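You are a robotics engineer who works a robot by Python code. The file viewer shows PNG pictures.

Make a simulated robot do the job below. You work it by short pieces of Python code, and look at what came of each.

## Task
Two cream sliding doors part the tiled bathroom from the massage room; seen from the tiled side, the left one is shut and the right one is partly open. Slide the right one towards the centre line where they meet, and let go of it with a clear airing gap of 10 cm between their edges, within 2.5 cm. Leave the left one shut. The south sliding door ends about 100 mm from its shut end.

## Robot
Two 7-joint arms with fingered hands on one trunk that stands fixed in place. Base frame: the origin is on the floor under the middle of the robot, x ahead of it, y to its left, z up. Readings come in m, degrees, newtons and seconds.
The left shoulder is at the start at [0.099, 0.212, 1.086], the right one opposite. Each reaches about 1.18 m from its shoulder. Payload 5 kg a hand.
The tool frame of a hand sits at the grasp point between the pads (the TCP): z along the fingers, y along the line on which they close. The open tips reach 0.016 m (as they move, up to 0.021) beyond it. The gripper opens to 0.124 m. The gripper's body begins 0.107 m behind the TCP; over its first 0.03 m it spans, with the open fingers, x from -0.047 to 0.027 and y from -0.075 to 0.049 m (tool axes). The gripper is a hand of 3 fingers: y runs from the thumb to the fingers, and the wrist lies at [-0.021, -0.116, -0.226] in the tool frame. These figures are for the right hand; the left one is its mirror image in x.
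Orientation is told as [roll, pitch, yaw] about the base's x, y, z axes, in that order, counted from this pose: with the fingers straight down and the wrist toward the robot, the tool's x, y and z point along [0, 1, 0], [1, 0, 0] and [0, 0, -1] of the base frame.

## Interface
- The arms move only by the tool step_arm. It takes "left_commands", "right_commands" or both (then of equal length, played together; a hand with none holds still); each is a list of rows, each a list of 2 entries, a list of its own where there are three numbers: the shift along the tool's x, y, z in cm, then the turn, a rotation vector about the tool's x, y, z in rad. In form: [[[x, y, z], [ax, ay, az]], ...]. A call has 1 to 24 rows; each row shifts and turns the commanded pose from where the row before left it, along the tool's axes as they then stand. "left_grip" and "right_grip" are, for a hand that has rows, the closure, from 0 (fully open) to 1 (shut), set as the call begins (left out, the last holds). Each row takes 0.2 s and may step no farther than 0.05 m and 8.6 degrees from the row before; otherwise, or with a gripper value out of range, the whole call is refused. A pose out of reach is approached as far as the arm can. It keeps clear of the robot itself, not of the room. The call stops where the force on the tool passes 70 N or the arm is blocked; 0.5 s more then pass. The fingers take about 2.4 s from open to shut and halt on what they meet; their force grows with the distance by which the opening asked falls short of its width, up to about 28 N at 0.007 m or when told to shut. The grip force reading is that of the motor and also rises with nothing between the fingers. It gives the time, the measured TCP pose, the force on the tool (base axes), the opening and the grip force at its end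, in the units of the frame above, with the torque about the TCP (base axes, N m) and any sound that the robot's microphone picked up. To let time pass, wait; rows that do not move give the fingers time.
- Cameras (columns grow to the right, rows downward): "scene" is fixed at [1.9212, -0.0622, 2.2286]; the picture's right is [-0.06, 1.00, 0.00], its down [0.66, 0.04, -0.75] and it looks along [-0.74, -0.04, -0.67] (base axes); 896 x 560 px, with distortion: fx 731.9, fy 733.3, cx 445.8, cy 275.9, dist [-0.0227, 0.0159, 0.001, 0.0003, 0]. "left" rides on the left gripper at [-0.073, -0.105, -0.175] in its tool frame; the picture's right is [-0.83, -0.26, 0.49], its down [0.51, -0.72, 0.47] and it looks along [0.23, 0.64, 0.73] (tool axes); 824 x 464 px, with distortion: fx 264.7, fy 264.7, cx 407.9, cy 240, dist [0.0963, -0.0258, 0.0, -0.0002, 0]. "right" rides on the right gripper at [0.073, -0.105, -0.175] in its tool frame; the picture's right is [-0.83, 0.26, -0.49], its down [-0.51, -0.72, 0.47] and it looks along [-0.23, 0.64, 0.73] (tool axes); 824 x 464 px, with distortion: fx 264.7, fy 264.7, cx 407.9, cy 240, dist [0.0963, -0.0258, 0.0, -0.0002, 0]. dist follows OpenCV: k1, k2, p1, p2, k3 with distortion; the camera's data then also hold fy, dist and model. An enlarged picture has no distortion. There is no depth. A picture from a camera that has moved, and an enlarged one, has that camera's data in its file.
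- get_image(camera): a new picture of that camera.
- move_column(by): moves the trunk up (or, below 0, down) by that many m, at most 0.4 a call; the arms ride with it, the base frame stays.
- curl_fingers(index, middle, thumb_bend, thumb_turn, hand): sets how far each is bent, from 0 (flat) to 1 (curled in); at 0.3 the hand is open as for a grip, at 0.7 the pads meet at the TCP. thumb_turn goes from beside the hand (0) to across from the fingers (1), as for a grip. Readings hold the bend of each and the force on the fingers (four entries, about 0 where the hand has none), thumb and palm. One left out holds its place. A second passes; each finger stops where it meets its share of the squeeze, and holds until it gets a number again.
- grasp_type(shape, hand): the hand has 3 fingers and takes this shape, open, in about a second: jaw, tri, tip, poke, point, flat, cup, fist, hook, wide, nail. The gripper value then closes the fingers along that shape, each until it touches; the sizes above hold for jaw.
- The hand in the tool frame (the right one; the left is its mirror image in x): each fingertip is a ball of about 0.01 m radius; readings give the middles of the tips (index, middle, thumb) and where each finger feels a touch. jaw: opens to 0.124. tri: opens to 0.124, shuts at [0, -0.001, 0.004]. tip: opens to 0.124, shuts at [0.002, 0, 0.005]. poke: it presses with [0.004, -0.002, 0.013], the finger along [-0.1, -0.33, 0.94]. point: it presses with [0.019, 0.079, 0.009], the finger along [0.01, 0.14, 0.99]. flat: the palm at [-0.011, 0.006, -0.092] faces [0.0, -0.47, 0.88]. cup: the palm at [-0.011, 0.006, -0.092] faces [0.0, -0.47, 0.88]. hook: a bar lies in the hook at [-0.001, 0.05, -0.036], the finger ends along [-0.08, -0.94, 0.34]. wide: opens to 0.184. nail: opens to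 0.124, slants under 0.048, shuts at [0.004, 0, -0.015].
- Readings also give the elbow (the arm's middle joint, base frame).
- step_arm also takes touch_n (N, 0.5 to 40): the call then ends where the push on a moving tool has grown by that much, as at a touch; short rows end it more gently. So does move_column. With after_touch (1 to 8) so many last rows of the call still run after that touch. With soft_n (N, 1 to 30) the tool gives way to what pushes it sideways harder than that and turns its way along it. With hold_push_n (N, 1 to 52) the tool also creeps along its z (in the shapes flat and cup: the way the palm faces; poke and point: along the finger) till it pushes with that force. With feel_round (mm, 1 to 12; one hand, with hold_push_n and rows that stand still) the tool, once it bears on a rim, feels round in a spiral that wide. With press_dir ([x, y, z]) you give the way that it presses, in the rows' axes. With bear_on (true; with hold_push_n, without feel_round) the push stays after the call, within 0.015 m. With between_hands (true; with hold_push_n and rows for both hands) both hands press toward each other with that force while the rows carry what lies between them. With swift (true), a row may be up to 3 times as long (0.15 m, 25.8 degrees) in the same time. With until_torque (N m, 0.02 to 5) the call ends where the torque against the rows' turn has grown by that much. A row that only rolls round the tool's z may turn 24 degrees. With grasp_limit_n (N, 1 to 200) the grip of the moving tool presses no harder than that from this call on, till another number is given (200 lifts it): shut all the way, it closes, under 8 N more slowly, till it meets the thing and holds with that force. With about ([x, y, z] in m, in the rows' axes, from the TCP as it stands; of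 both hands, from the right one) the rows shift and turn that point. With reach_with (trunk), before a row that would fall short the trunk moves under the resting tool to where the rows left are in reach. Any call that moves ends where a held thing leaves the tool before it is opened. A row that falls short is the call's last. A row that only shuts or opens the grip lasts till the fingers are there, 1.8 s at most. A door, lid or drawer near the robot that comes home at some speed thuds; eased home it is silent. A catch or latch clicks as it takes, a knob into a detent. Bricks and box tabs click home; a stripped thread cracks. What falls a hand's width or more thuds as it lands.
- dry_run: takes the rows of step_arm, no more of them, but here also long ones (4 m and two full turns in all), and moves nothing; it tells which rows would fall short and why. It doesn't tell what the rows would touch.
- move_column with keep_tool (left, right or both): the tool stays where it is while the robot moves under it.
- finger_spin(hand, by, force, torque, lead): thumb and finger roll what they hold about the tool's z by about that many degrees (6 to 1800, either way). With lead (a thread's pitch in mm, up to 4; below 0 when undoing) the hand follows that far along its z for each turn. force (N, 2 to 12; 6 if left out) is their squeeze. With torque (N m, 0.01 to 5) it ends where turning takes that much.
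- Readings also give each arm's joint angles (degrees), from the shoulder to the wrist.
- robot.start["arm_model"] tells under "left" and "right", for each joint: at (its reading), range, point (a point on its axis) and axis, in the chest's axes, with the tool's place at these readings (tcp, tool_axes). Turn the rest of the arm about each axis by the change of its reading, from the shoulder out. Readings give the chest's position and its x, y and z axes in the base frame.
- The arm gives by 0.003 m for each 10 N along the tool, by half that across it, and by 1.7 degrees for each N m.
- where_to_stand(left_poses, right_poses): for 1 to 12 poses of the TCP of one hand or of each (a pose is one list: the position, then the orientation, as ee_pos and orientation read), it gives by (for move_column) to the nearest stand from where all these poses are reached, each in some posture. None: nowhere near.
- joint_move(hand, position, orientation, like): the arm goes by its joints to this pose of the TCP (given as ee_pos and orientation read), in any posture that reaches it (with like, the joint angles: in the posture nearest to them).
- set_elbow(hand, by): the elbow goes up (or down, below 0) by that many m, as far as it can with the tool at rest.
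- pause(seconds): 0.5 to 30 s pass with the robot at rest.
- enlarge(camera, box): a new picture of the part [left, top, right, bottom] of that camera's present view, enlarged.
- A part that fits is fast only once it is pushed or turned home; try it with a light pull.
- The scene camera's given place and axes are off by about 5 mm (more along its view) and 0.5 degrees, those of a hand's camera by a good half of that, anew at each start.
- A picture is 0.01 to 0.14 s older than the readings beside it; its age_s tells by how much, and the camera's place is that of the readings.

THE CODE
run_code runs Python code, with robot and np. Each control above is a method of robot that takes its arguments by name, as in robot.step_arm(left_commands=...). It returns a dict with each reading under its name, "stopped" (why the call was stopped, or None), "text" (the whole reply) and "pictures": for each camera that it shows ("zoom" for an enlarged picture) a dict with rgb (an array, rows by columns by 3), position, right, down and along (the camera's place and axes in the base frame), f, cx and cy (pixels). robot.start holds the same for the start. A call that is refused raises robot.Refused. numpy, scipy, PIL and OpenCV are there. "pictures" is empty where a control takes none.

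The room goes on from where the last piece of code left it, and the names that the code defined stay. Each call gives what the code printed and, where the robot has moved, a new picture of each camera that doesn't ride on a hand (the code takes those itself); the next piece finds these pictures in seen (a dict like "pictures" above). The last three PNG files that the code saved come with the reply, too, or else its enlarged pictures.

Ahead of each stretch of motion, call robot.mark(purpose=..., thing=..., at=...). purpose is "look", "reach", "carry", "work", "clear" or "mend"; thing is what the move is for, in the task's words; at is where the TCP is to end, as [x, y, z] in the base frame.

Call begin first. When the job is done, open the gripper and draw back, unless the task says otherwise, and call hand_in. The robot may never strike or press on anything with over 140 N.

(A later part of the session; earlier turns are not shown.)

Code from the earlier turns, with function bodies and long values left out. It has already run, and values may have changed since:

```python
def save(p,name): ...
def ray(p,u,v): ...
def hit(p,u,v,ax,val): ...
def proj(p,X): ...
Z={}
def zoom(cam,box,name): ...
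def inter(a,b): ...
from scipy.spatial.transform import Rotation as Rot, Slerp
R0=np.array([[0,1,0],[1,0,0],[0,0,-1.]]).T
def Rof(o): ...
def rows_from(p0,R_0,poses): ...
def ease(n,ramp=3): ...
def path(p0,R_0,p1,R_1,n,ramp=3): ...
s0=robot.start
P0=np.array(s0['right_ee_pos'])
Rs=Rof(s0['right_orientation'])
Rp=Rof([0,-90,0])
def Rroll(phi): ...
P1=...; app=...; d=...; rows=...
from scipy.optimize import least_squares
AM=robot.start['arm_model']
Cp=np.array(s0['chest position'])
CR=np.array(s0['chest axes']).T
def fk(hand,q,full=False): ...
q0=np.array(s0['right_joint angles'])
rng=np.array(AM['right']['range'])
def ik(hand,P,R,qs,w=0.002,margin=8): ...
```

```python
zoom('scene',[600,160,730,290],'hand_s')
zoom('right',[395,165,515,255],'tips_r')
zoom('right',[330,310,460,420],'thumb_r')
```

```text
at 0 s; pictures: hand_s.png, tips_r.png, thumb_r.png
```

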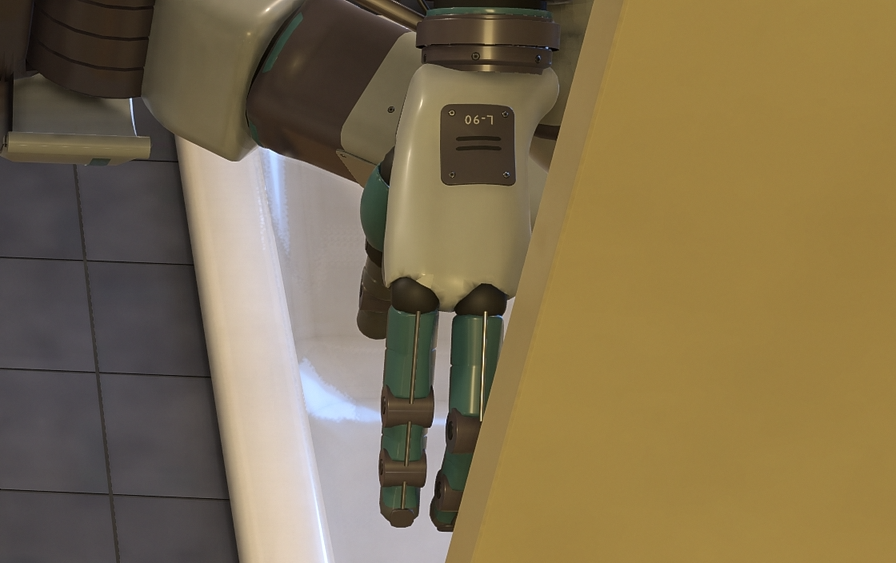

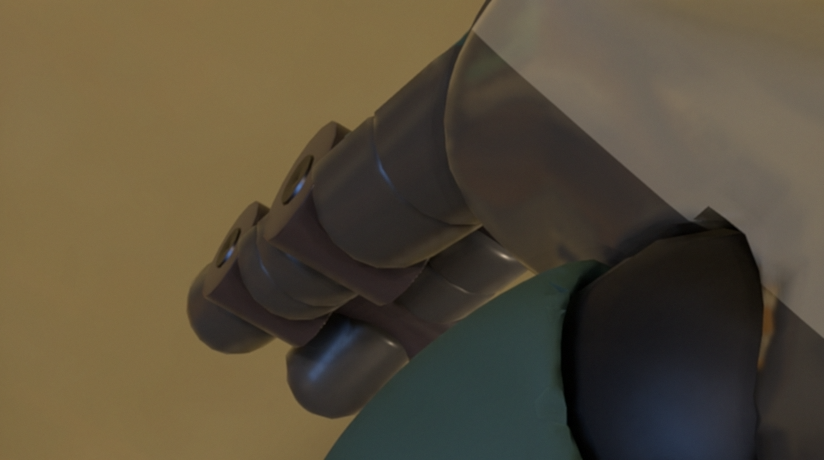

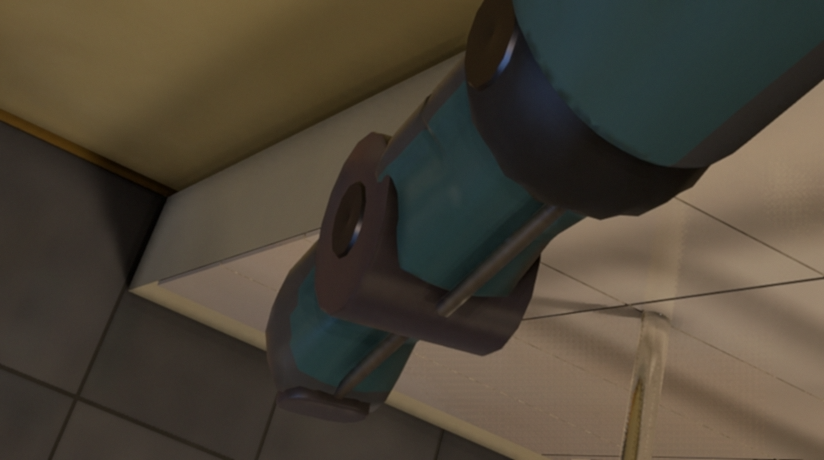

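```python
PL=np.array(s0['left_ee_pos']);RL=Rof(s0['left_orientation']);qL=np.array(s0['left_joint angles'])
def approach(Pe,Re,n=16):
    sl=Slerp([0,1],Rot.from_matrix([RL,Re]));out=[]
    for s in ease(n):
        p=PL+(Pe-PL)*s;p[0]=PL[0]+(Pe[0]-PL[0])*s**2.2
        out.append((p,sl(min(s,1)).as_matrix()))
    return out
for zc in [1.05,1.12,1.2]:
  for phi in [0,-20,20]:
    Rt=Rroll(phi);Pe=np.array([0.775,-0.15,zc])
    app=approach(Pe,Rt)
    tail=[([0.805,y,zc],Rt) for y in [-0.15,-0.08,0,0.06,0.13]]+[([0.76,0.13,zc],Rt),([0.71,0.13,zc],Rt)]
    d=robot.dry_run(left_commands=rows_from(PL,RL,app+tail))
    print(zc,phi,d['text'].split('\n')[0][:200])
    q=qL
    for i,(p,R) in enumerate(app+tail):
        q,e=ik('left',np.array(p),R,q,margin=3)
        if i in(7,15,20,22): print('   ',i,q.round(0),round(e,2),fk('left',q,True)[2][3].round(2))
```

```text
1.05 0 every row is in reach
    7 [ 116.   41.  -59.  138.   18. -100.   69.] 0.0 [0.48 0.5  1.04]
    15 [110.  17. -92. 110. -54. -94.  88.] 0.0 [0.55 0.31 0.95]
    20 [111.  51. -92. 122. -55. -81. 106.] 0.0 [0.42 0.56 1.  ]
    22 [108.  55. -94. 135. -58. -87.  99.] 0.0 [0.39 0.58 0.99]
1.05 -20 every row is in reach
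    7 [ 115.   40.  -58.  138.   17. -103.   79.] 0.0 [0.48 0.49 1.03]
    15 [ 109.   12.  -92.  106.  -53. -106.  103.] 0.0 [0.55 0.27 0.95]
    20 [109.  46. -91. 121. -51. -93. 118.] 0.0 [0.44 0.53 0.98]
    22 [ 107.   49.  -93.  134.  -55. -101.  111.] 0.0 [0.42 0.55 0.97]
1.05 20 every row is in reach
    7 [117.  41. -59. 137.  21. -97.  59.] 0.0 [0.48 0.51 1.05]
    15 [110.  21. -91. 114. -51. -81.  72.] 0.0 [0.54 0.35 0.96]
    20 [111.  55. -91. 123. -57. -66.  93.] 0.0 [0.39 0.59 1.01]
    22 [109.  60. -93. 136. -58. -71.  87.] 0.0 [0.35 0.61 1.  ]
1.12 0 every row is in reach
    7 [ 120.   40.  -57.  136.   22. -101.   68.] 0.0 [0.48 0.5  1.06]
    15 [116.  17. -90. 113. -48. -94.  85.] 0.0 [0.56 0.31 1.  ]
    20 [116.  52. -89. 125. -48. -78. 102.] 0.0 [0.42 0.56 1.03]
    22 [114.  55. -90. 138. -49. -85.  96.] 0.0 [0.39 0.58 1.02]
1.12 -20 every row is in reach
    7 [ 119.   39.  -57.  136.   21. -104.   78.] 0.0 [0.49 0.49 1.06]
    15 [ 116.   12.  -90.  109.  -47. -107.  101.] 0.0 [0.57 0.27 1.  ]
    20 [115.  46. -89. 124. -44. -92. 114.] 0.0 [0.45 0.53 1.02]
    22 [ 114.   49.  -90.  137.  -47. -100.  108.] 0.0 [0.43 0.55 1.01]
1.12 20 every row is in reach
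    7 [121.  41. -58. 136.  25. -98.  58.] 0.0 [0.48 0.5  1.07]
    15 [116.  21. -88. 116. -44. -80.  69.] 0.0 [0.55 0.35 1.  ]
    20 [115.  56. -87. 126. -49. -62.  88.] 0.0 [0.39 0.59 1.03]
    22 [114.  61. -88. 139. -48. -69.  82.] 0.0 [0.36 0.61 1.03]
1.2 0 every row is in reach
    7 [ 124.   39.  -56.  134.   26. -101.   67.] 0.0 [0.49 0.49 1.09]
    15 [122.  17. -86. 114. -40. -93.  83.] 0.0 [0.57 0.31 1.06]
    20 [121.  52. -85. 126. -39. -75.  97.] 0.0 [0.42 0.56 1.06]
    22 [121.  55. -85. 139. -38. -83.  92.] 0.0 [0.4  0.59 1.06]
1.2 -20 every row is in reach
    7 [ 123.   38.  -55.  134.   25. -105.   76.] 0.0 [0.49 0.48 1.08]
    15 [ 123.   12.  -87.  110.  -40. -106.   99.] 0.0 [0.57 0.27 1.06]
    20 [121.  47. -85. 125. -36. -90. 110.] 0.0 [0.45 0.53 1.06]
    22 [121.  49. -85. 138. -37. -99. 104.] 0.0 [0.44 0.55 1.06]
1.2 20 every row is in reach
    7 [125.  40. -56. 133.  29. -98.  57.] 0.0 [0.49 0.49 1.1 ]
    15 [122.  21. -84. 117. -36. -79.  66.] 0.0 [0.56 0.35 1.06]
    20 [120.  56. -81. 126. -38. -59.  82.] 0.0 [0.39 0.59 1.06]
    22 [120.  61. -81. 140. -35. -66.  77.] 0.0 [0.36 0.61 1.06]
at 0 s; pictures: scene
```

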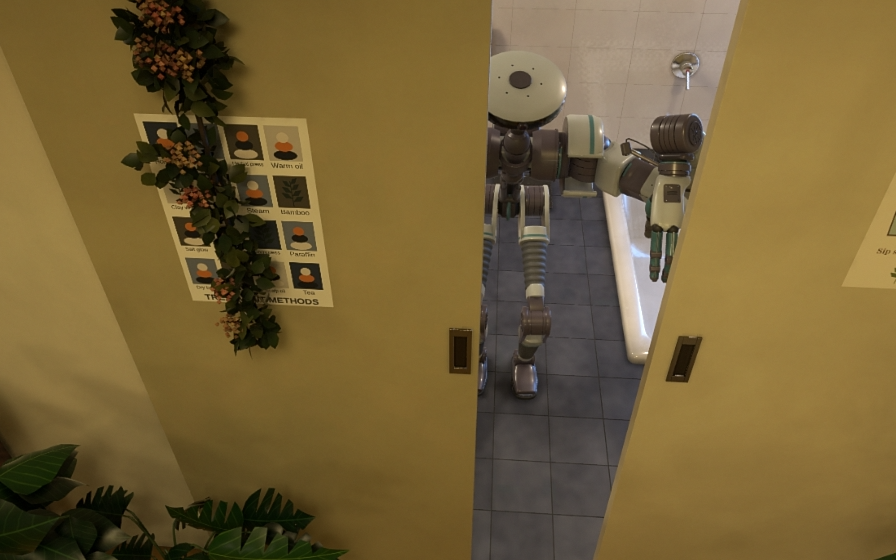

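```python
Pe=np.array([0.775,-0.15,1.10])
app=approach(Pe,Rp,16)
rows=rows_from(PL,RL,app)
print(max(np.linalg.norm(r[0]) for r in rows),max(np.degrees(np.linalg.norm(r[1])) for r in rows))
robot.mark(purpose='reach',thing='right sliding door',at=[0.797,-0.15,1.10])
r=robot.step_arm(left_commands=rows,left_grip=0.15)
print(r['text'])
if r['stopped'] is None and np.linalg.norm(np.array(r['left_ee_pos'])-Pe)<0.006:
    r=robot.step_arm(left_commands=[[[0,0,0.4],[0,0,0]]]*10,touch_n=4)
    print(r['text'])
for c in ['left','right']:
    save(robot.get_image(camera=c)['pictures'][c],c+'.png')
```

```text
3.629632008743378 6.716417910447779
time_s: 3.7
left_ee_pos: [0.7737, -0.1503, 1.1002]
left_orientation: [105.0, -89.8, -105.3]
left_contact_force: [1.2, 0.3, 0.1]
left_wrist_torque: [-0.02, -0.01, -0.01]
left_opening: 0.104
left_grasp_force: 0.0
left_shape: jaw
left_bend: [0.36, 0.36, 0.37, 0.98]
left_finger forces: [0.0, 0.1, 0.0, 0.0, 0.0, 0.0]
left_fingertips: [[-0.0079, 0.0622, 0.0051], [0.015, 0.0616, 0.0058], [-0.0001, -0.0622, 0.0034]]
left_joint angles: [115.1, 16.8, -91.7, 112.5, -48.8, -94.8, 86.7]
left_elbow: [0.5591, 0.3156, 0.9975]
right_ee_pos: [0.5714, -0.1877, 1.215]
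right_orientation: [0.1, 0.0, -0.1]
right_contact_force: [0.0, 0.5, -0.4]
right_wrist_torque: [0.0, 0.03, -0.01]
right_opening: 0.1236
right_grasp_force: 0.0
right_shape: jaw
right_bend: [0.3, 0.3, 0.3, 0.97]
right_finger forces: [0.0, 0.0, 0.1, 0.1, 0.0, 0.1]
right_fingertips: [[0.009, 0.072, 0.0034], [-0.0157, 0.0721, 0.005], [0.0002, -0.0718, 0.0025]]
right_joint angles: [138.2, 50.3, -50.1, 123.1, -92.9, 115.2, -113.4]
right_elbow: [0.4149, -0.5607, 1.1768]
left joints allow a turn about the tool's z of: [170.0, -140.0]
trunk travel left (down, up): [-0.275, 0.288]
chest position: [0.0828, -0.0001, 1.0975]
chest axes: [[0.8071, -0.0002, -0.5904], [0.0001, 1.0, -0.0002], [0.5904, 0.0001, 0.8071]]
time_s: 5.5
left_ee_pos: [0.7911, -0.151, 1.0999]
left_orientation: [113.9, -89.8, -114.0]
left_contact_force: [-0.1, -0.4, 0.9]
left_wrist_torque: [0.0, -0.03, -0.03]
left_opening: 0.104
left_grasp_force: 0.0
left_shape: jaw
left_bend: [0.36, 0.36, 0.37, 0.98]
left_finger forces: [0.0, 0.2, 0.0, 0.0, 0.1, 0.1]
left_fingertips: [[-0.0079, 0.0622, 0.0051], [0.015, 0.0616, 0.0058], [-0.0001, -0.0622, 0.0034]]
left_joint angles: [115.3, 16.7, -91.2, 110.1, -48.4, -92.9, 88.2]
left_elbow: [0.5591, 0.3156, 0.9975]
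right_ee_pos: [0.571, -0.1878, 1.2152]
right_orientation: [0.1, 0.0, -0.1]
right_contact_force: [-0.6, 0.2, 0.0]
right_wrist_torque: [0.0, 0.01, 0.0]
right_opening: 0.1236
right_grasp_force: 0.1
right_shape: jaw
right_bend: [0.3, 0.3, 0.3, 0.97]
right_finger forces: [0.0, 0.1, 0.0, 0.0, 0.1, 0.1]
right_fingertips: [[0.009, 0.072, 0.0034], [-0.0157, 0.0721, 0.005], [0.0002, -0.0718, 0.0025]]
right_joint angles: [138.3, 50.2, -50.0, 123.0, -92.8, 115.3, -113.4]
right_elbow: [0.4133, -0.5636, 1.1772]
left joints allow a turn about the tool's z of: [180.0, -140.0]
trunk travel left (down, up): [-0.273, 0.29]
chest position: [0.0833, -0.0, 1.0975]
chest axes: [[0.8067, 0.0, -0.591], [0.0, 1.0, 0.0], [0.591, 0.0, 0.8067]]
stopped in row 6 (left hand): the force on the tool changed by as much as was asked; the commanded pose now lies on the row's line, as far along as the tool got
at 5 s; pictures: scene, left.png, right.png
```

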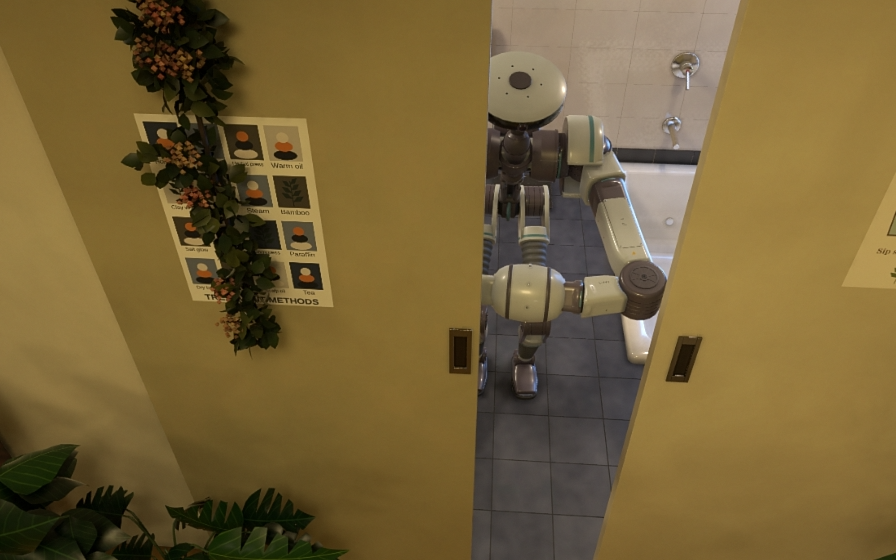

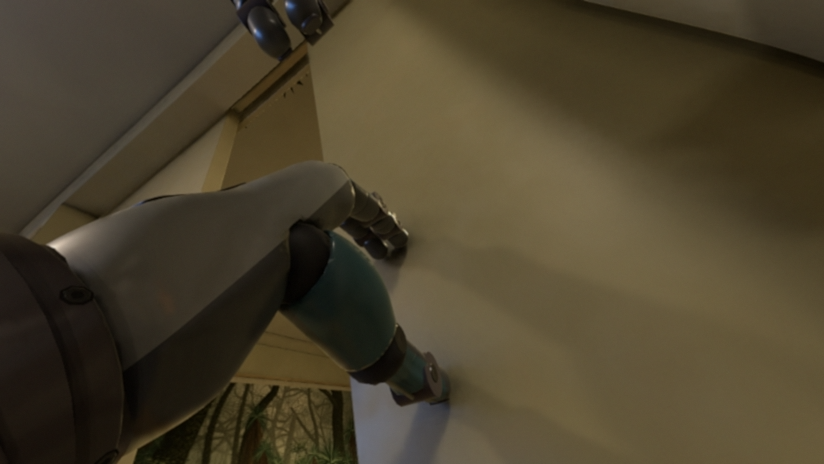

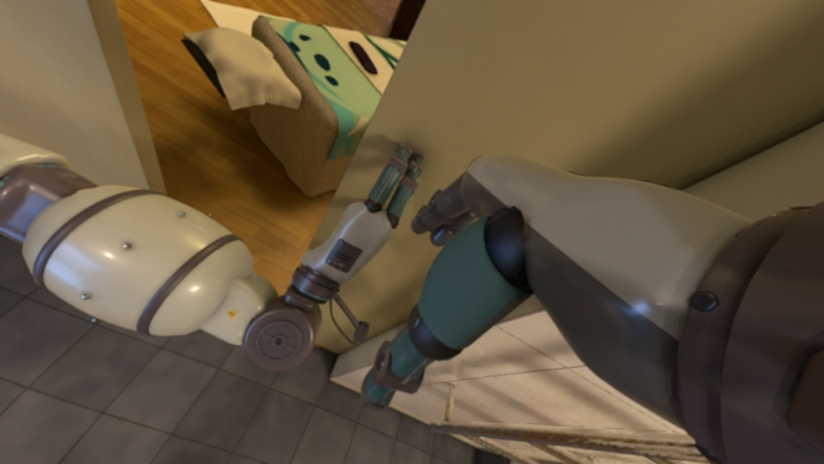

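```python
def scene_edges():
    z=robot.enlarge(camera='scene',box=[440,380,700,542])['pictures']['zoom']
    im=np.asarray(z['rgb']).astype(float);yel=(im[...,0]-im[...,2])/(im.sum(2)+1)
    res=[]
    for v in range(120,540,60):
        row=yel[v-2:v+3].mean(0);idx=np.where(row<0.07)[0]
        if len(idx)==0: continue
        a,b=idx[0]-.5,idx[-1]+.5
        # right door: far corner; left door: near corner
        res.append((hit(z,a,v,0,0.846)[1],hit(z,b,v,0,0.809)[1]))
    res=np.array(res);save(z,'gap.png')
    return np.median(res,0),res.std(0)
e0,sd=scene_edges();print(e0,sd,e0[1]-e0[0])
y_start=r['left_ee_pos'][1]
robot.mark(purpose='work',thing='right sliding door',at=[0.795,0.122,1.10])
rows=[[[0,0,0],[0,0,0]]]*4+[[[dx,0,0],[0,0,0]] for dx in [0.3,0.6,0.8,0.8,0.8,0.7]]
r=robot.step_arm(left_commands=rows,hold_push_n=20)
def brief(r): print({k:r[k] for k in r if k.startswith('left') or k in('time_s','stopped')}); print(r['text'].split('\n')[-1])
brief(r)
e1,sd=scene_edges();print(e1,sd,'gap',e1[1]-e1[0],'door moved',e1[0]-e0[0],'hand moved',r['left_ee_pos'][1]-y_start)
```

```text
[-0.05140377  0.31809625] [0.00070692 0.00054461] 0.3695000261321718
{'stopped': None, 'time_s': 8.0, 'left_ee_pos': [0.7922, -0.1147, 1.1037], 'left_orientation': [175.7, -89.6, -176.2], 'left_contact_force': [-22.1, -5.8, 1.0], 'left_wrist_torque': [0.09, -0.08, -0.11], 'left_opening': 0.1047, 'left_grasp_force': 5.0, 'left_shape': 'jaw', 'left_bend': [0.39, 0.37, 0.35, 0.97], 'left_finger forces': [5.1, 6.7, 0.1, 0.0, 9.3, 0.1], 'left_fingertips': [[-0.0098, 0.0561, 0.0061], [0.0138, 0.0614, 0.0038], [-0.0032, -0.06, 0.0052]], 'left_touch': [[-0.0149, 0.0624, 0.0152], [0.0183, 0.0626, 0.0149], [-0.0047, -0.0677, 0.0143]], 'left_joint angles': [114.1, 21.2, -89.8, 112.9, -49.3, -90.5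, 89.0], 'left_elbow': [0.5482, 0.3508, 0.9872], "left joints allow a turn about the tool's z of": [190.0, -140.0]}
chest axes: [[0.808, 0.0004, -0.5891], [0.0, 1.0, 0.0007], [0.5891, -0.0005, 0.808]]
[-0.05140377  0.31809625] [0.00087678 0.00054461] gap 0.3695000261321718 door moved 0.0 hand moved 0.0363
at 8 s; pictures: scene, gap.png
```

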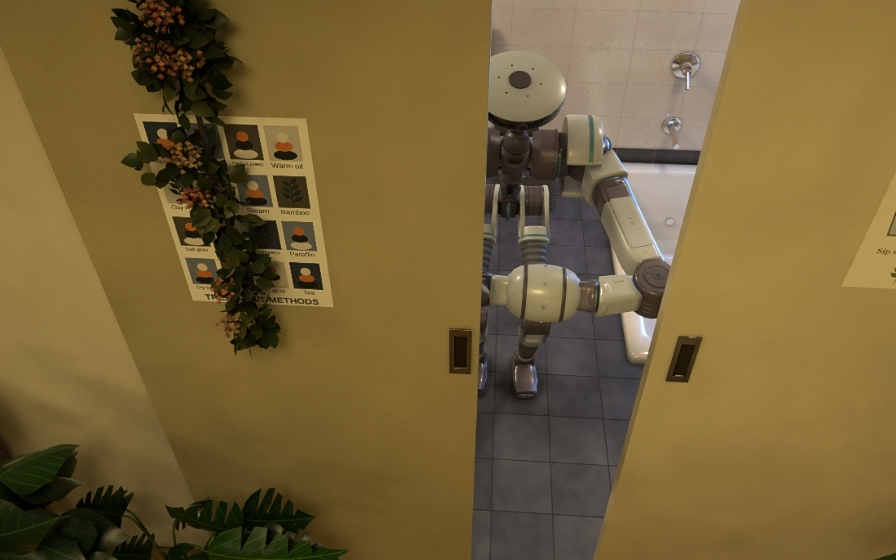

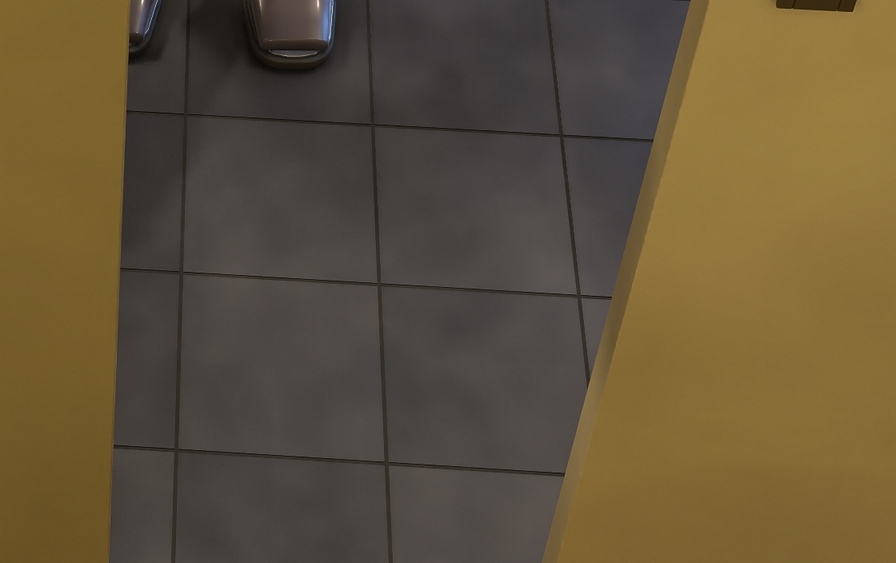

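```python
robot.mark(purpose='mend',thing='right sliding door',at=[0.815,-0.14,1.10])
r=robot.grasp_type(shape='wide',hand='left')
brief(r)
save(robot.get_image(camera='left')['pictures']['left'],'left.png')
zoom('right',[300,110,460,230],'fing')
```

```text
{'stopped': None, 'time_s': 8.9, 'left_ee_pos': [0.8064, -0.1097, 1.1001], 'left_orientation': [-142.1, -89.8, 142.3], 'left_contact_force': [-0.3, -0.2, 1.0], 'left_wrist_torque': [0.0, 0.04, 0.0], 'left_opening': 0.1739, 'left_grasp_force': 0.0, 'left_shape': 'wide', 'left_bend': [0.18, 0.19, 0.0, 1.0], 'left_finger forces': [0.0, 0.0, 0.0, 0.0, 0.0, 0.0], 'left_fingertips': [[-0.0081, 0.0961, -0.0151], [0.0152, 0.096, -0.0135], [-0.0039, -0.1015, -0.0178]], 'left_joint angles': [114.1, 21.4, -89.7, 111.8, -49.1, -90.2, 89.4], 'left_elbow': [0.5481, 0.3517, 0.99]}
chest axes: [[0.8066, 0.0001, -0.5911], [0.0, 1.0, 0.0002], [0.5911, -0.0001, 0.8066]]
at 9 s; pictures: scene, left.png, fing.png
```

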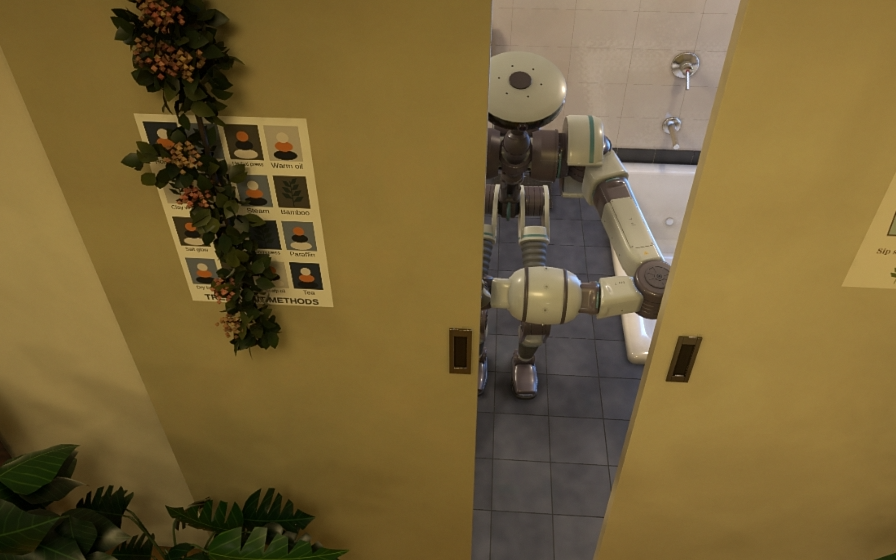

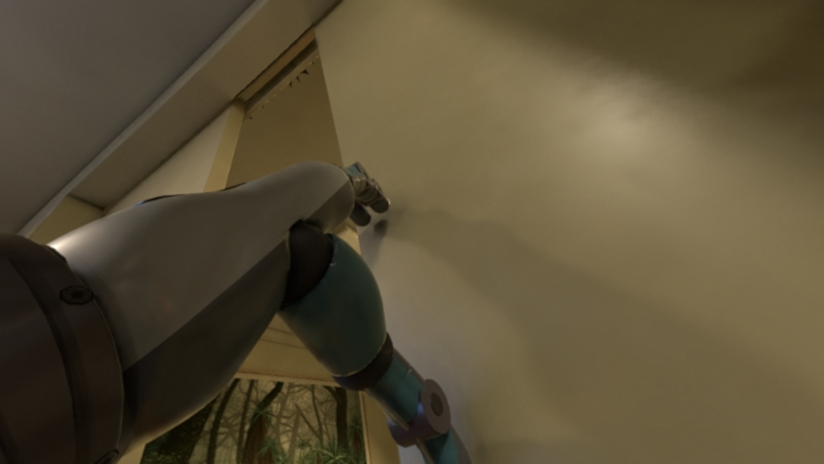

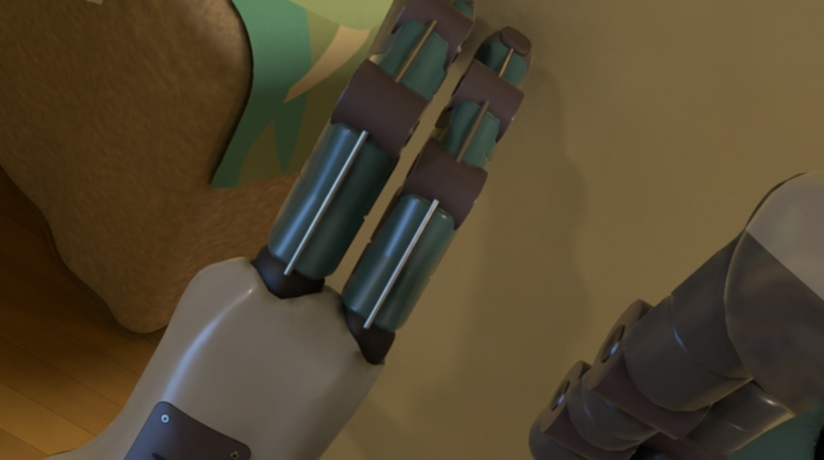

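```python
robot.mark(purpose='mend',thing='right sliding door',at=[0.813,-0.135,1.10])
r=robot.step_arm(left_commands=[[[-0.7,0,0.05],[0,0,0]],[[-1.1,0,0.15],[0,0,0]],[[-0.7,0,0.3],[0,0,0]]])
y_start=r['left_ee_pos'][1];print(r['left_ee_pos'],r['left_contact_force'])
robot.mark(purpose='work',thing='right sliding door',at=[0.815,0.135,1.10])
rows=[[[0,0,0],[0,0,0]]]*5+[[[dx,0,0],[0,0,0]] for dx in [0.3,0.6,0.7,0.7,0.7]]
r=robot.step_arm(left_commands=rows,hold_push_n=30)
brief(r)
e1,sd=scene_edges();print(e1,sd,'gap',e1[1]-e1[0],'door moved',e1[0]-e0[0],'hand moved',r['left_ee_pos'][1]-y_start)
```

```text
[0.8087, -0.1357, 1.0998] [-0.5, -0.1, 0.7]
{'stopped': None, 'time_s': 12.6, 'left_ee_pos': [0.8201, -0.1117, 1.1041], 'left_orientation': [169.5, -89.4, -169.7], 'left_contact_force': [-27.3, -8.0, 0.1], 'left_wrist_torque': [0.08, -0.11, 0.26], 'left_opening': 0.184, 'left_grasp_force': 0.0, 'left_shape': 'wide', 'left_bend': [0.15, 0.14, 0.0, 1.0], 'left_finger forces': [0.0, 14.4, 0.1, 0.0, 13.9, 0.0], 'left_fingertips': [[-0.0094, 0.101, -0.0205], [0.0149, 0.106, -0.0207], [-0.0017, -0.1038, -0.0201]], 'left_touch': [None, [0.0143, 0.1117, -0.0097], [-0.0009, -0.1047, -0.0117]], 'left_joint angles': [113.1, 21.1, -88.1, 109.4, -49.9, -87.4, 90.2], 'left_elbow': [0.5481, 0.3493, 0.9818], "left joints allow a turn about the tool's z of": [180.0, -130.0]}
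chest axes: [[0.8082, 0.0006, -0.5889], [0.0, 1.0, 0.0009], [0.5889, -0.0007, 0.8082]]
[-0.04488252  0.31809625] [0.00064883 0.00054461] gap 0.3629787713445214 door moved 0.006521254787650414 hand moved 0.023999999999999994
at 13 s; pictures: scene, gap.png
```

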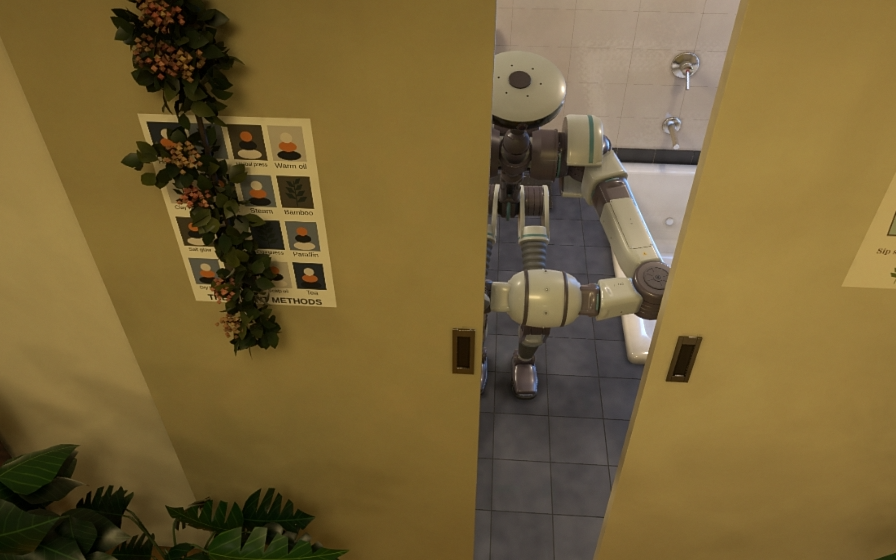

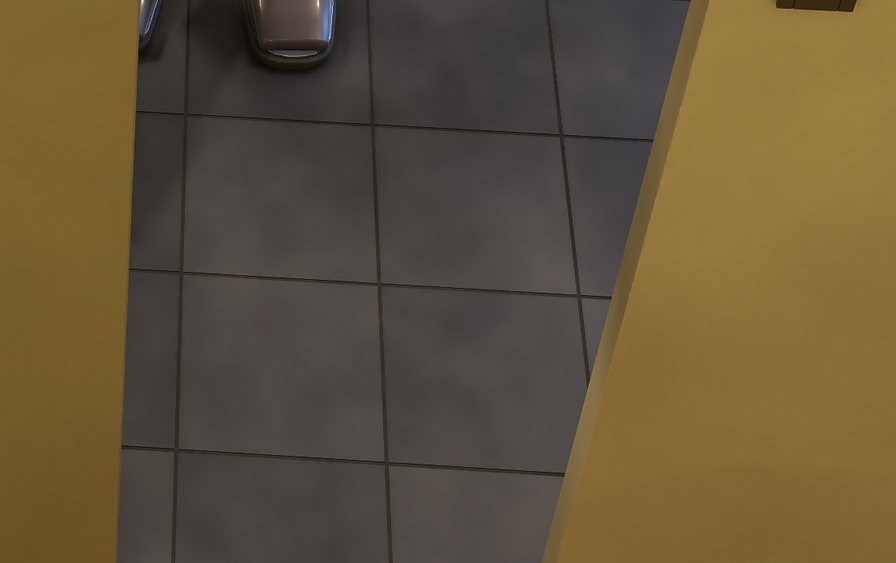

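```python
y_start=r['left_ee_pos'][1];e_prev=e1
robot.mark(purpose='work',thing='right sliding door',at=[0.82,0.15,1.10])
rows=[[[0,0,0],[0,0,0]]]*3+[[[dx,0,0],[0,0,0]] for dx in [0.2,0.4,0.6,0.6,0.6,0.6]]
r=robot.step_arm(left_commands=rows,hold_push_n=42)
brief(r)
e1,sd=scene_edges();print(e1,sd,'gap',e1[1]-e1[0],'door moved',e1[0]-e_prev[0],'hand moved',r['left_ee_pos'][1]-y_start)
```

```text
{'stopped': None, 'time_s': 15.0, 'left_ee_pos': [0.8192, -0.0821, 1.1064], 'left_orientation': [176.4, -88.9, -176.4], 'left_contact_force': [-44.3, -6.8, -0.9], 'left_wrist_torque': [0.06, -0.24, 0.39], 'left_opening': 0.184, 'left_grasp_force': 0.1, 'left_shape': 'wide', 'left_bend': [0.14, 0.16, 0.0, 1.0], 'left_finger forces': [0.1, 22.7, 0.0, 0.0, 21.1, 0.0], 'left_fingertips': [[-0.0091, 0.1023, -0.0185], [0.0171, 0.1031, -0.0181], [0.0016, -0.1039, -0.0212]], 'left_touch': [None, [0.0129, 0.1069, -0.009], [0.0012, -0.104, -0.0133]], 'left_joint angles': [112.2, 24.6, -87.0, 111.3, -50.7, -85.8, 90.8], 'left_elbow': [0.5365, 0.378, 0.979], "left joints allow a turn about the tool's z of": [190.0, -130.0]}
chest axes: [[0.8093, 0.0005, -0.5874], [0.0, 1.0, 0.0008], [0.5874, -0.0006, 0.8093]]
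[-0.01374195  0.31809625] [0.00078119 0.00054461] gap 0.3318382010769128 door moved 0.03114057026760863 hand moved 0.029599999999999987
at 15 s; pictures: scene, gap.png
```

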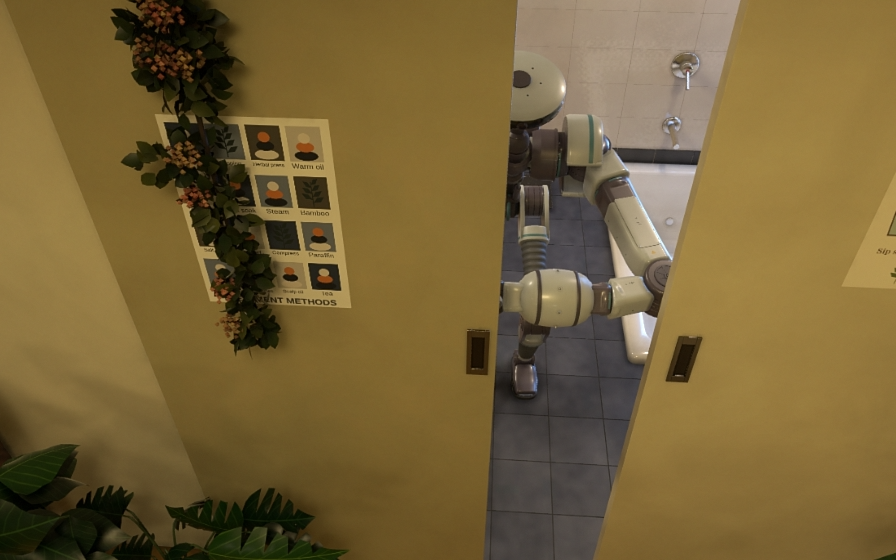

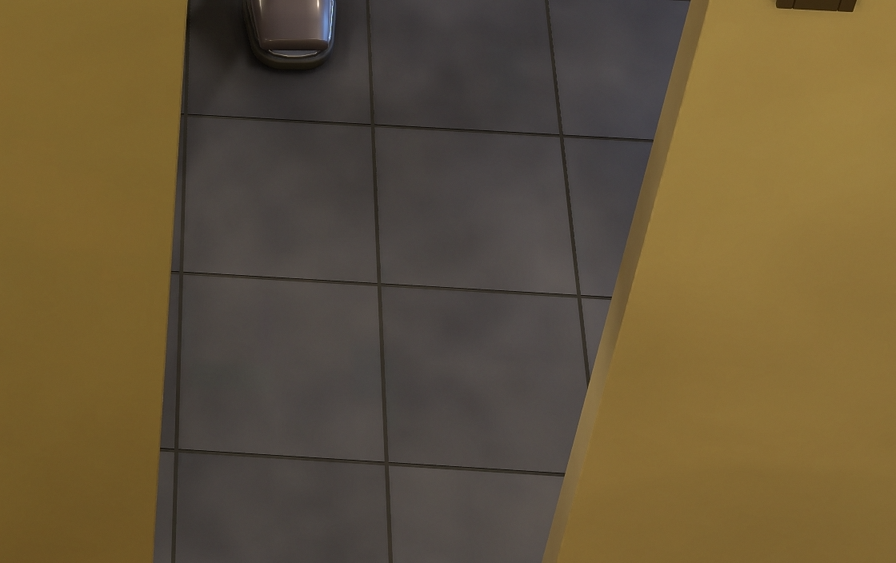

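```python
def slide_rows(d_cm,vmax=0.85,ramp=3):
    n=int(np.ceil(abs(d_cm)/vmax))+ramp-1
    s=np.diff(np.r_[0,ease(n,ramp)])*d_cm
    return [[[float(x),0,0],[0,0,0]] for x in s]
gap=e1[1]-e1[0]
robot.mark(purpose='work',thing='right sliding door',at=[0.819,round(r['left_ee_pos'][1]+gap-0.10,3),1.105])
y_start=r['left_ee_pos'][1];e_prev=e1
r=robot.step_arm(left_commands=slide_rows(12.0),hold_push_n=41)
e1,sd=scene_edges();dm=e1[0]-e_prev[0];hm=r['left_ee_pos'][1]-y_start;gap=e1[1]-e1[0]
print(r['left_ee_pos'],r['left_contact_force'],r['stopped'],e1,sd,'gap',gap,'door',dm,'hand',hm)
if r['stopped'] is None and abs(dm-hm)<0.008 and sd.max()<0.003:
    y_start=r['left_ee_pos'][1];e_prev=e1
    r=robot.step_arm(left_commands=slide_rows((gap-0.10)*100,ramp=4),hold_push_n=41)
    e1,sd=scene_edges();dm=e1[0]-e_prev[0];hm=r['left_ee_pos'][1]-y_start;gap=e1[1]-e1[0]
    print(e1,sd,'gap',gap,'door',dm,'hand',hm)
brief(r)
save(robot.get_image(camera='right')['pictures']['right'],'right.png')
```

```text
[0.8186, 0.0374, 1.107] [-41.0, -6.2, -0.6] None [0.10417901 0.31783303] [0.00065384 0.00060812] gap 0.2136540207187039 door 0.11792095402374614 hand 0.11950000000000001
[0.21860091 0.31783303] [0.00084473 0.00060812] gap 0.09923211932633855 door 0.11442190139236535 hand 0.114
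{'stopped': None, 'time_s': 22.5, 'left_ee_pos': [0.8183, 0.1514, 1.1055], 'left_orientation': [163.0, -88.9, -162.9], 'left_contact_force': [-40.5, -8.7, 0.0], 'left_wrist_torque': [0.19, -0.25, 0.31], 'left_opening': 0.1835, 'left_grasp_force': 0.0, 'left_shape': 'wide', 'left_bend': [0.14, 0.16, 0.0, 1.0], 'left_finger forces': [0.0, 21.3, 0.0, 0.1, 19.5, 0.0], 'left_fingertips': [[-0.0091, 0.1023, -0.0185], [0.0155, 0.1015, -0.0183], [-0.0001, -0.1026, -0.0203]], 'left_touch': [None, [0.0133, 0.1065, -0.0072], [-0.0009, -0.1034, -0.0114]], 'left_joint angles': [104.9, 52.4, -78.2, 121.8, -53.1, -71.1, 102.0], 'left_elbow': [0.3981, 0.5642, 0.9739], "left joints allow a turn about the tool's z of": [110.0, -190.0]}
chest axes: [[0.8092, 0.0006, -0.5876], [0.0, 1.0, 0.0009], [0.5876, -0.0007, 0.8092]]
at 22 s; pictures: scene, gap.png, right.png
```

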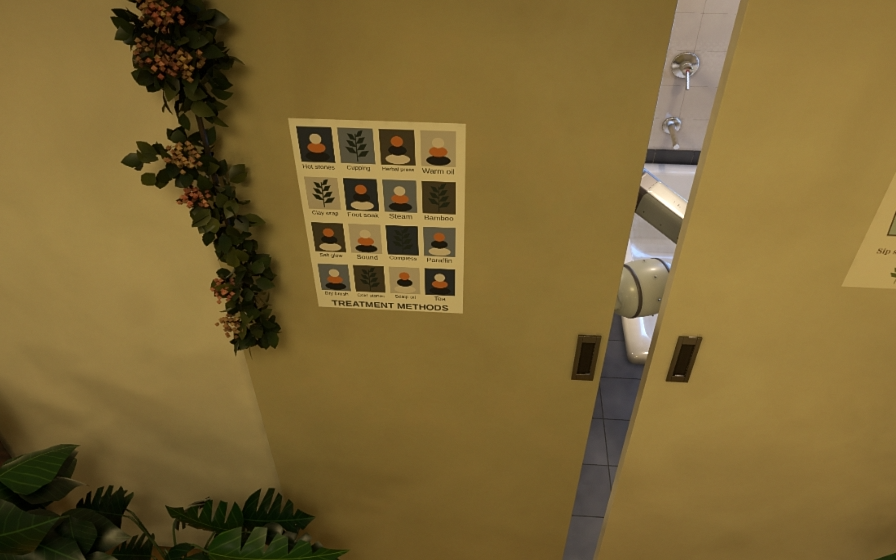

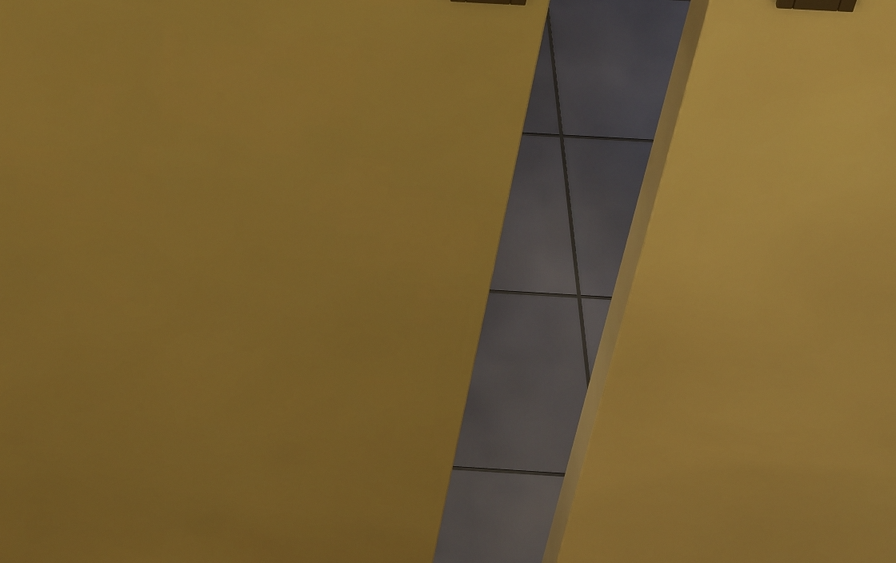

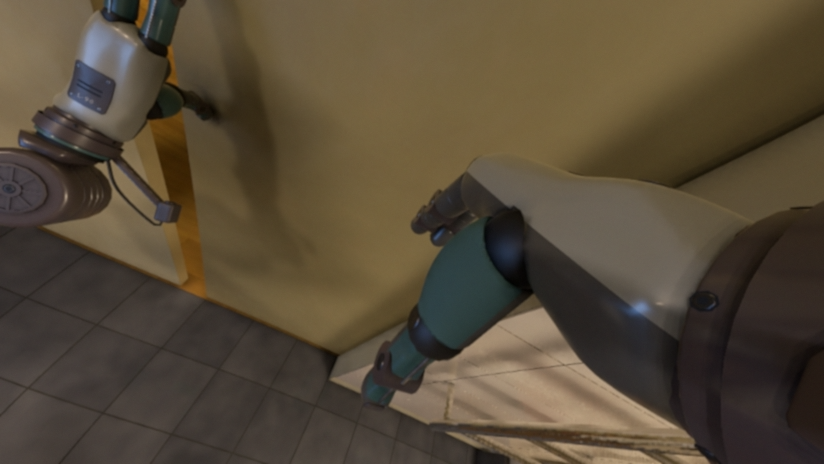

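```python
rows=[[[-0.15,0,-0.6],[0,0,0]],[[-0.2,0,-1.0],[0,0,0]],[[-0.15,0,-1.4],[0,0,0]]]+[[[0,0,-d],[0,0,0]] for d in [2.0,2.6,2.6,1.8,0.8]]
d=robot.dry_run(left_commands=rows);print(d['text'])
if 'every row is in reach' in d['text']:
    robot.mark(purpose='clear',thing='right sliding door',at=[0.718,0.152,1.10])
    r=robot.step_arm(left_commands=rows)
    brief(r)
    e1,sd=scene_edges();print(e1,sd,'gap',e1[1]-e1[0],'left door shift',e1[1]-e0[1])
    zoom('right',[150,240,310,330],'r_bot2')
```

```text
every row is in reach
left fingertips at the last pose, as now bent (base frame): [[0.692, 0.144, 1.202], [0.693, 0.169, 1.201], [0.691, 0.153, 0.997]]
{'stopped': None, 'time_s': 24.5, 'left_ee_pos': [0.7113, 0.1526, 1.0983], 'left_orientation': [99.3, -89.7, -99.2], 'left_contact_force': [-1.3, -0.6, -0.2], 'left_wrist_torque': [0.03, 0.0, -0.01], 'left_opening': 0.1835, 'left_grasp_force': 0.1, 'left_shape': 'wide', 'left_bend': [0.14, 0.16, 0.0, 1.0], 'left_finger forces': [0.0, 0.1, 0.0, 0.1, 0.0, 0.0], 'left_fingertips': [[-0.0091, 0.1023, -0.0185], [0.0163, 0.1021, -0.0178], [0.0003, -0.1026, -0.0186]], 'left_joint angles': [100.9, 58.0, -78.2, 137.6, -53.4, -78.4, 94.7], 'left_elbow': [0.3627, 0.5971, 0.97], "left joints allow a turn about the tool's z of": [270.0, -160.0]}
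chest axes: [[0.8066, 0.0, -0.5911], [0.0, 1.0, 0.0], [0.5911, 0.0001, 0.8066]]
[0.21860091 0.31809625] [0.00092064 0.00054461] gap 0.09949534566080129 left door shift 0.0
at 24 s; pictures: scene, gap.png, r_bot2.png
```

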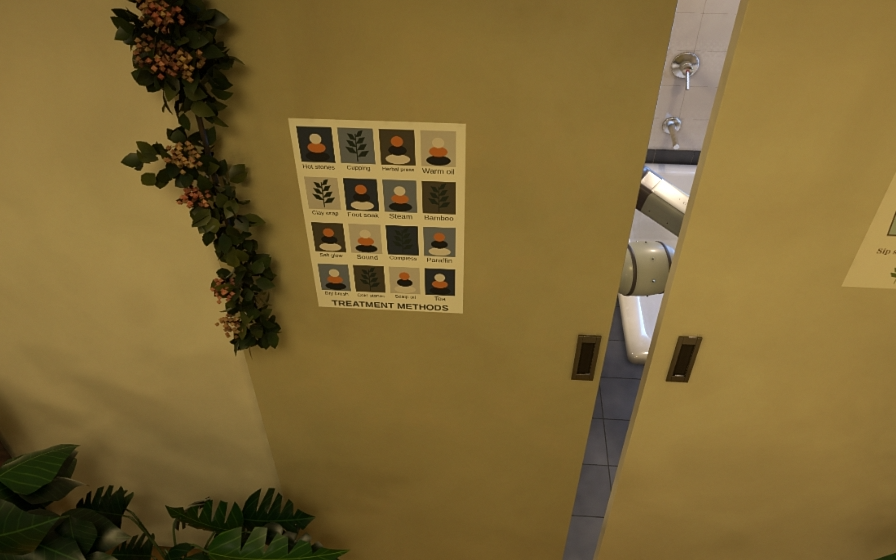

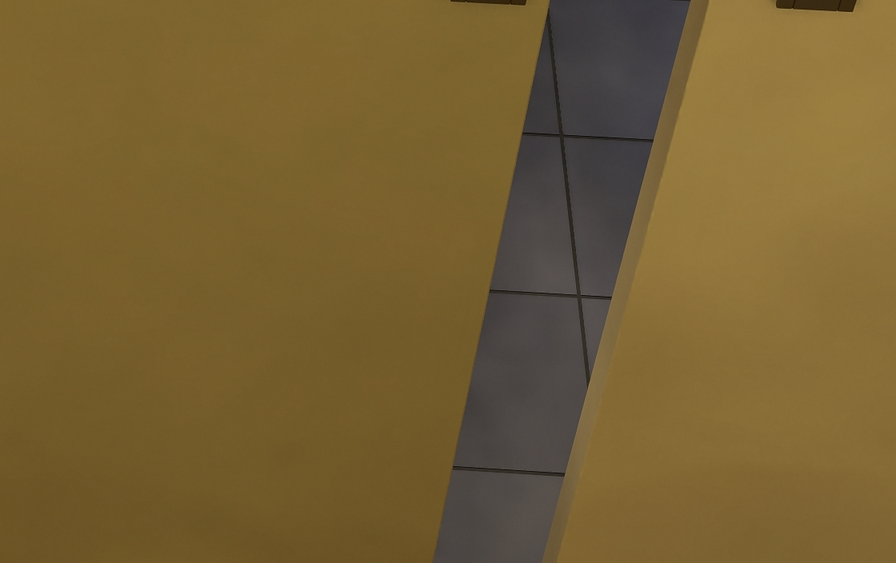

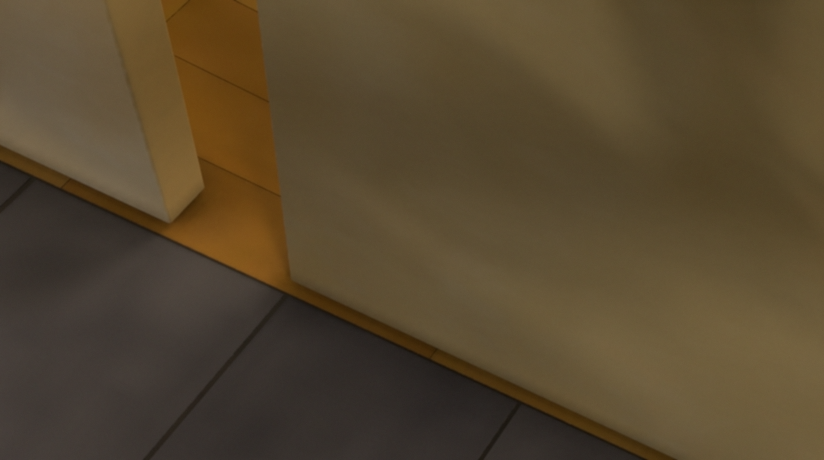

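```python
a=hit(Z['r_bot2'],169,223,2,0.01);b=hit(Z['r_bot2'],291,280,2,0.01);print(a,b,a[1]-b[1])
```

```text
[0.82020257 0.29860435 0.01      ] [0.81953462 0.19738663 0.01      ] 0.10121772038863966
at 24 s; pictures: none, as the robot has not moved
```

Request:
hand_in()

```text
Handed in.
```

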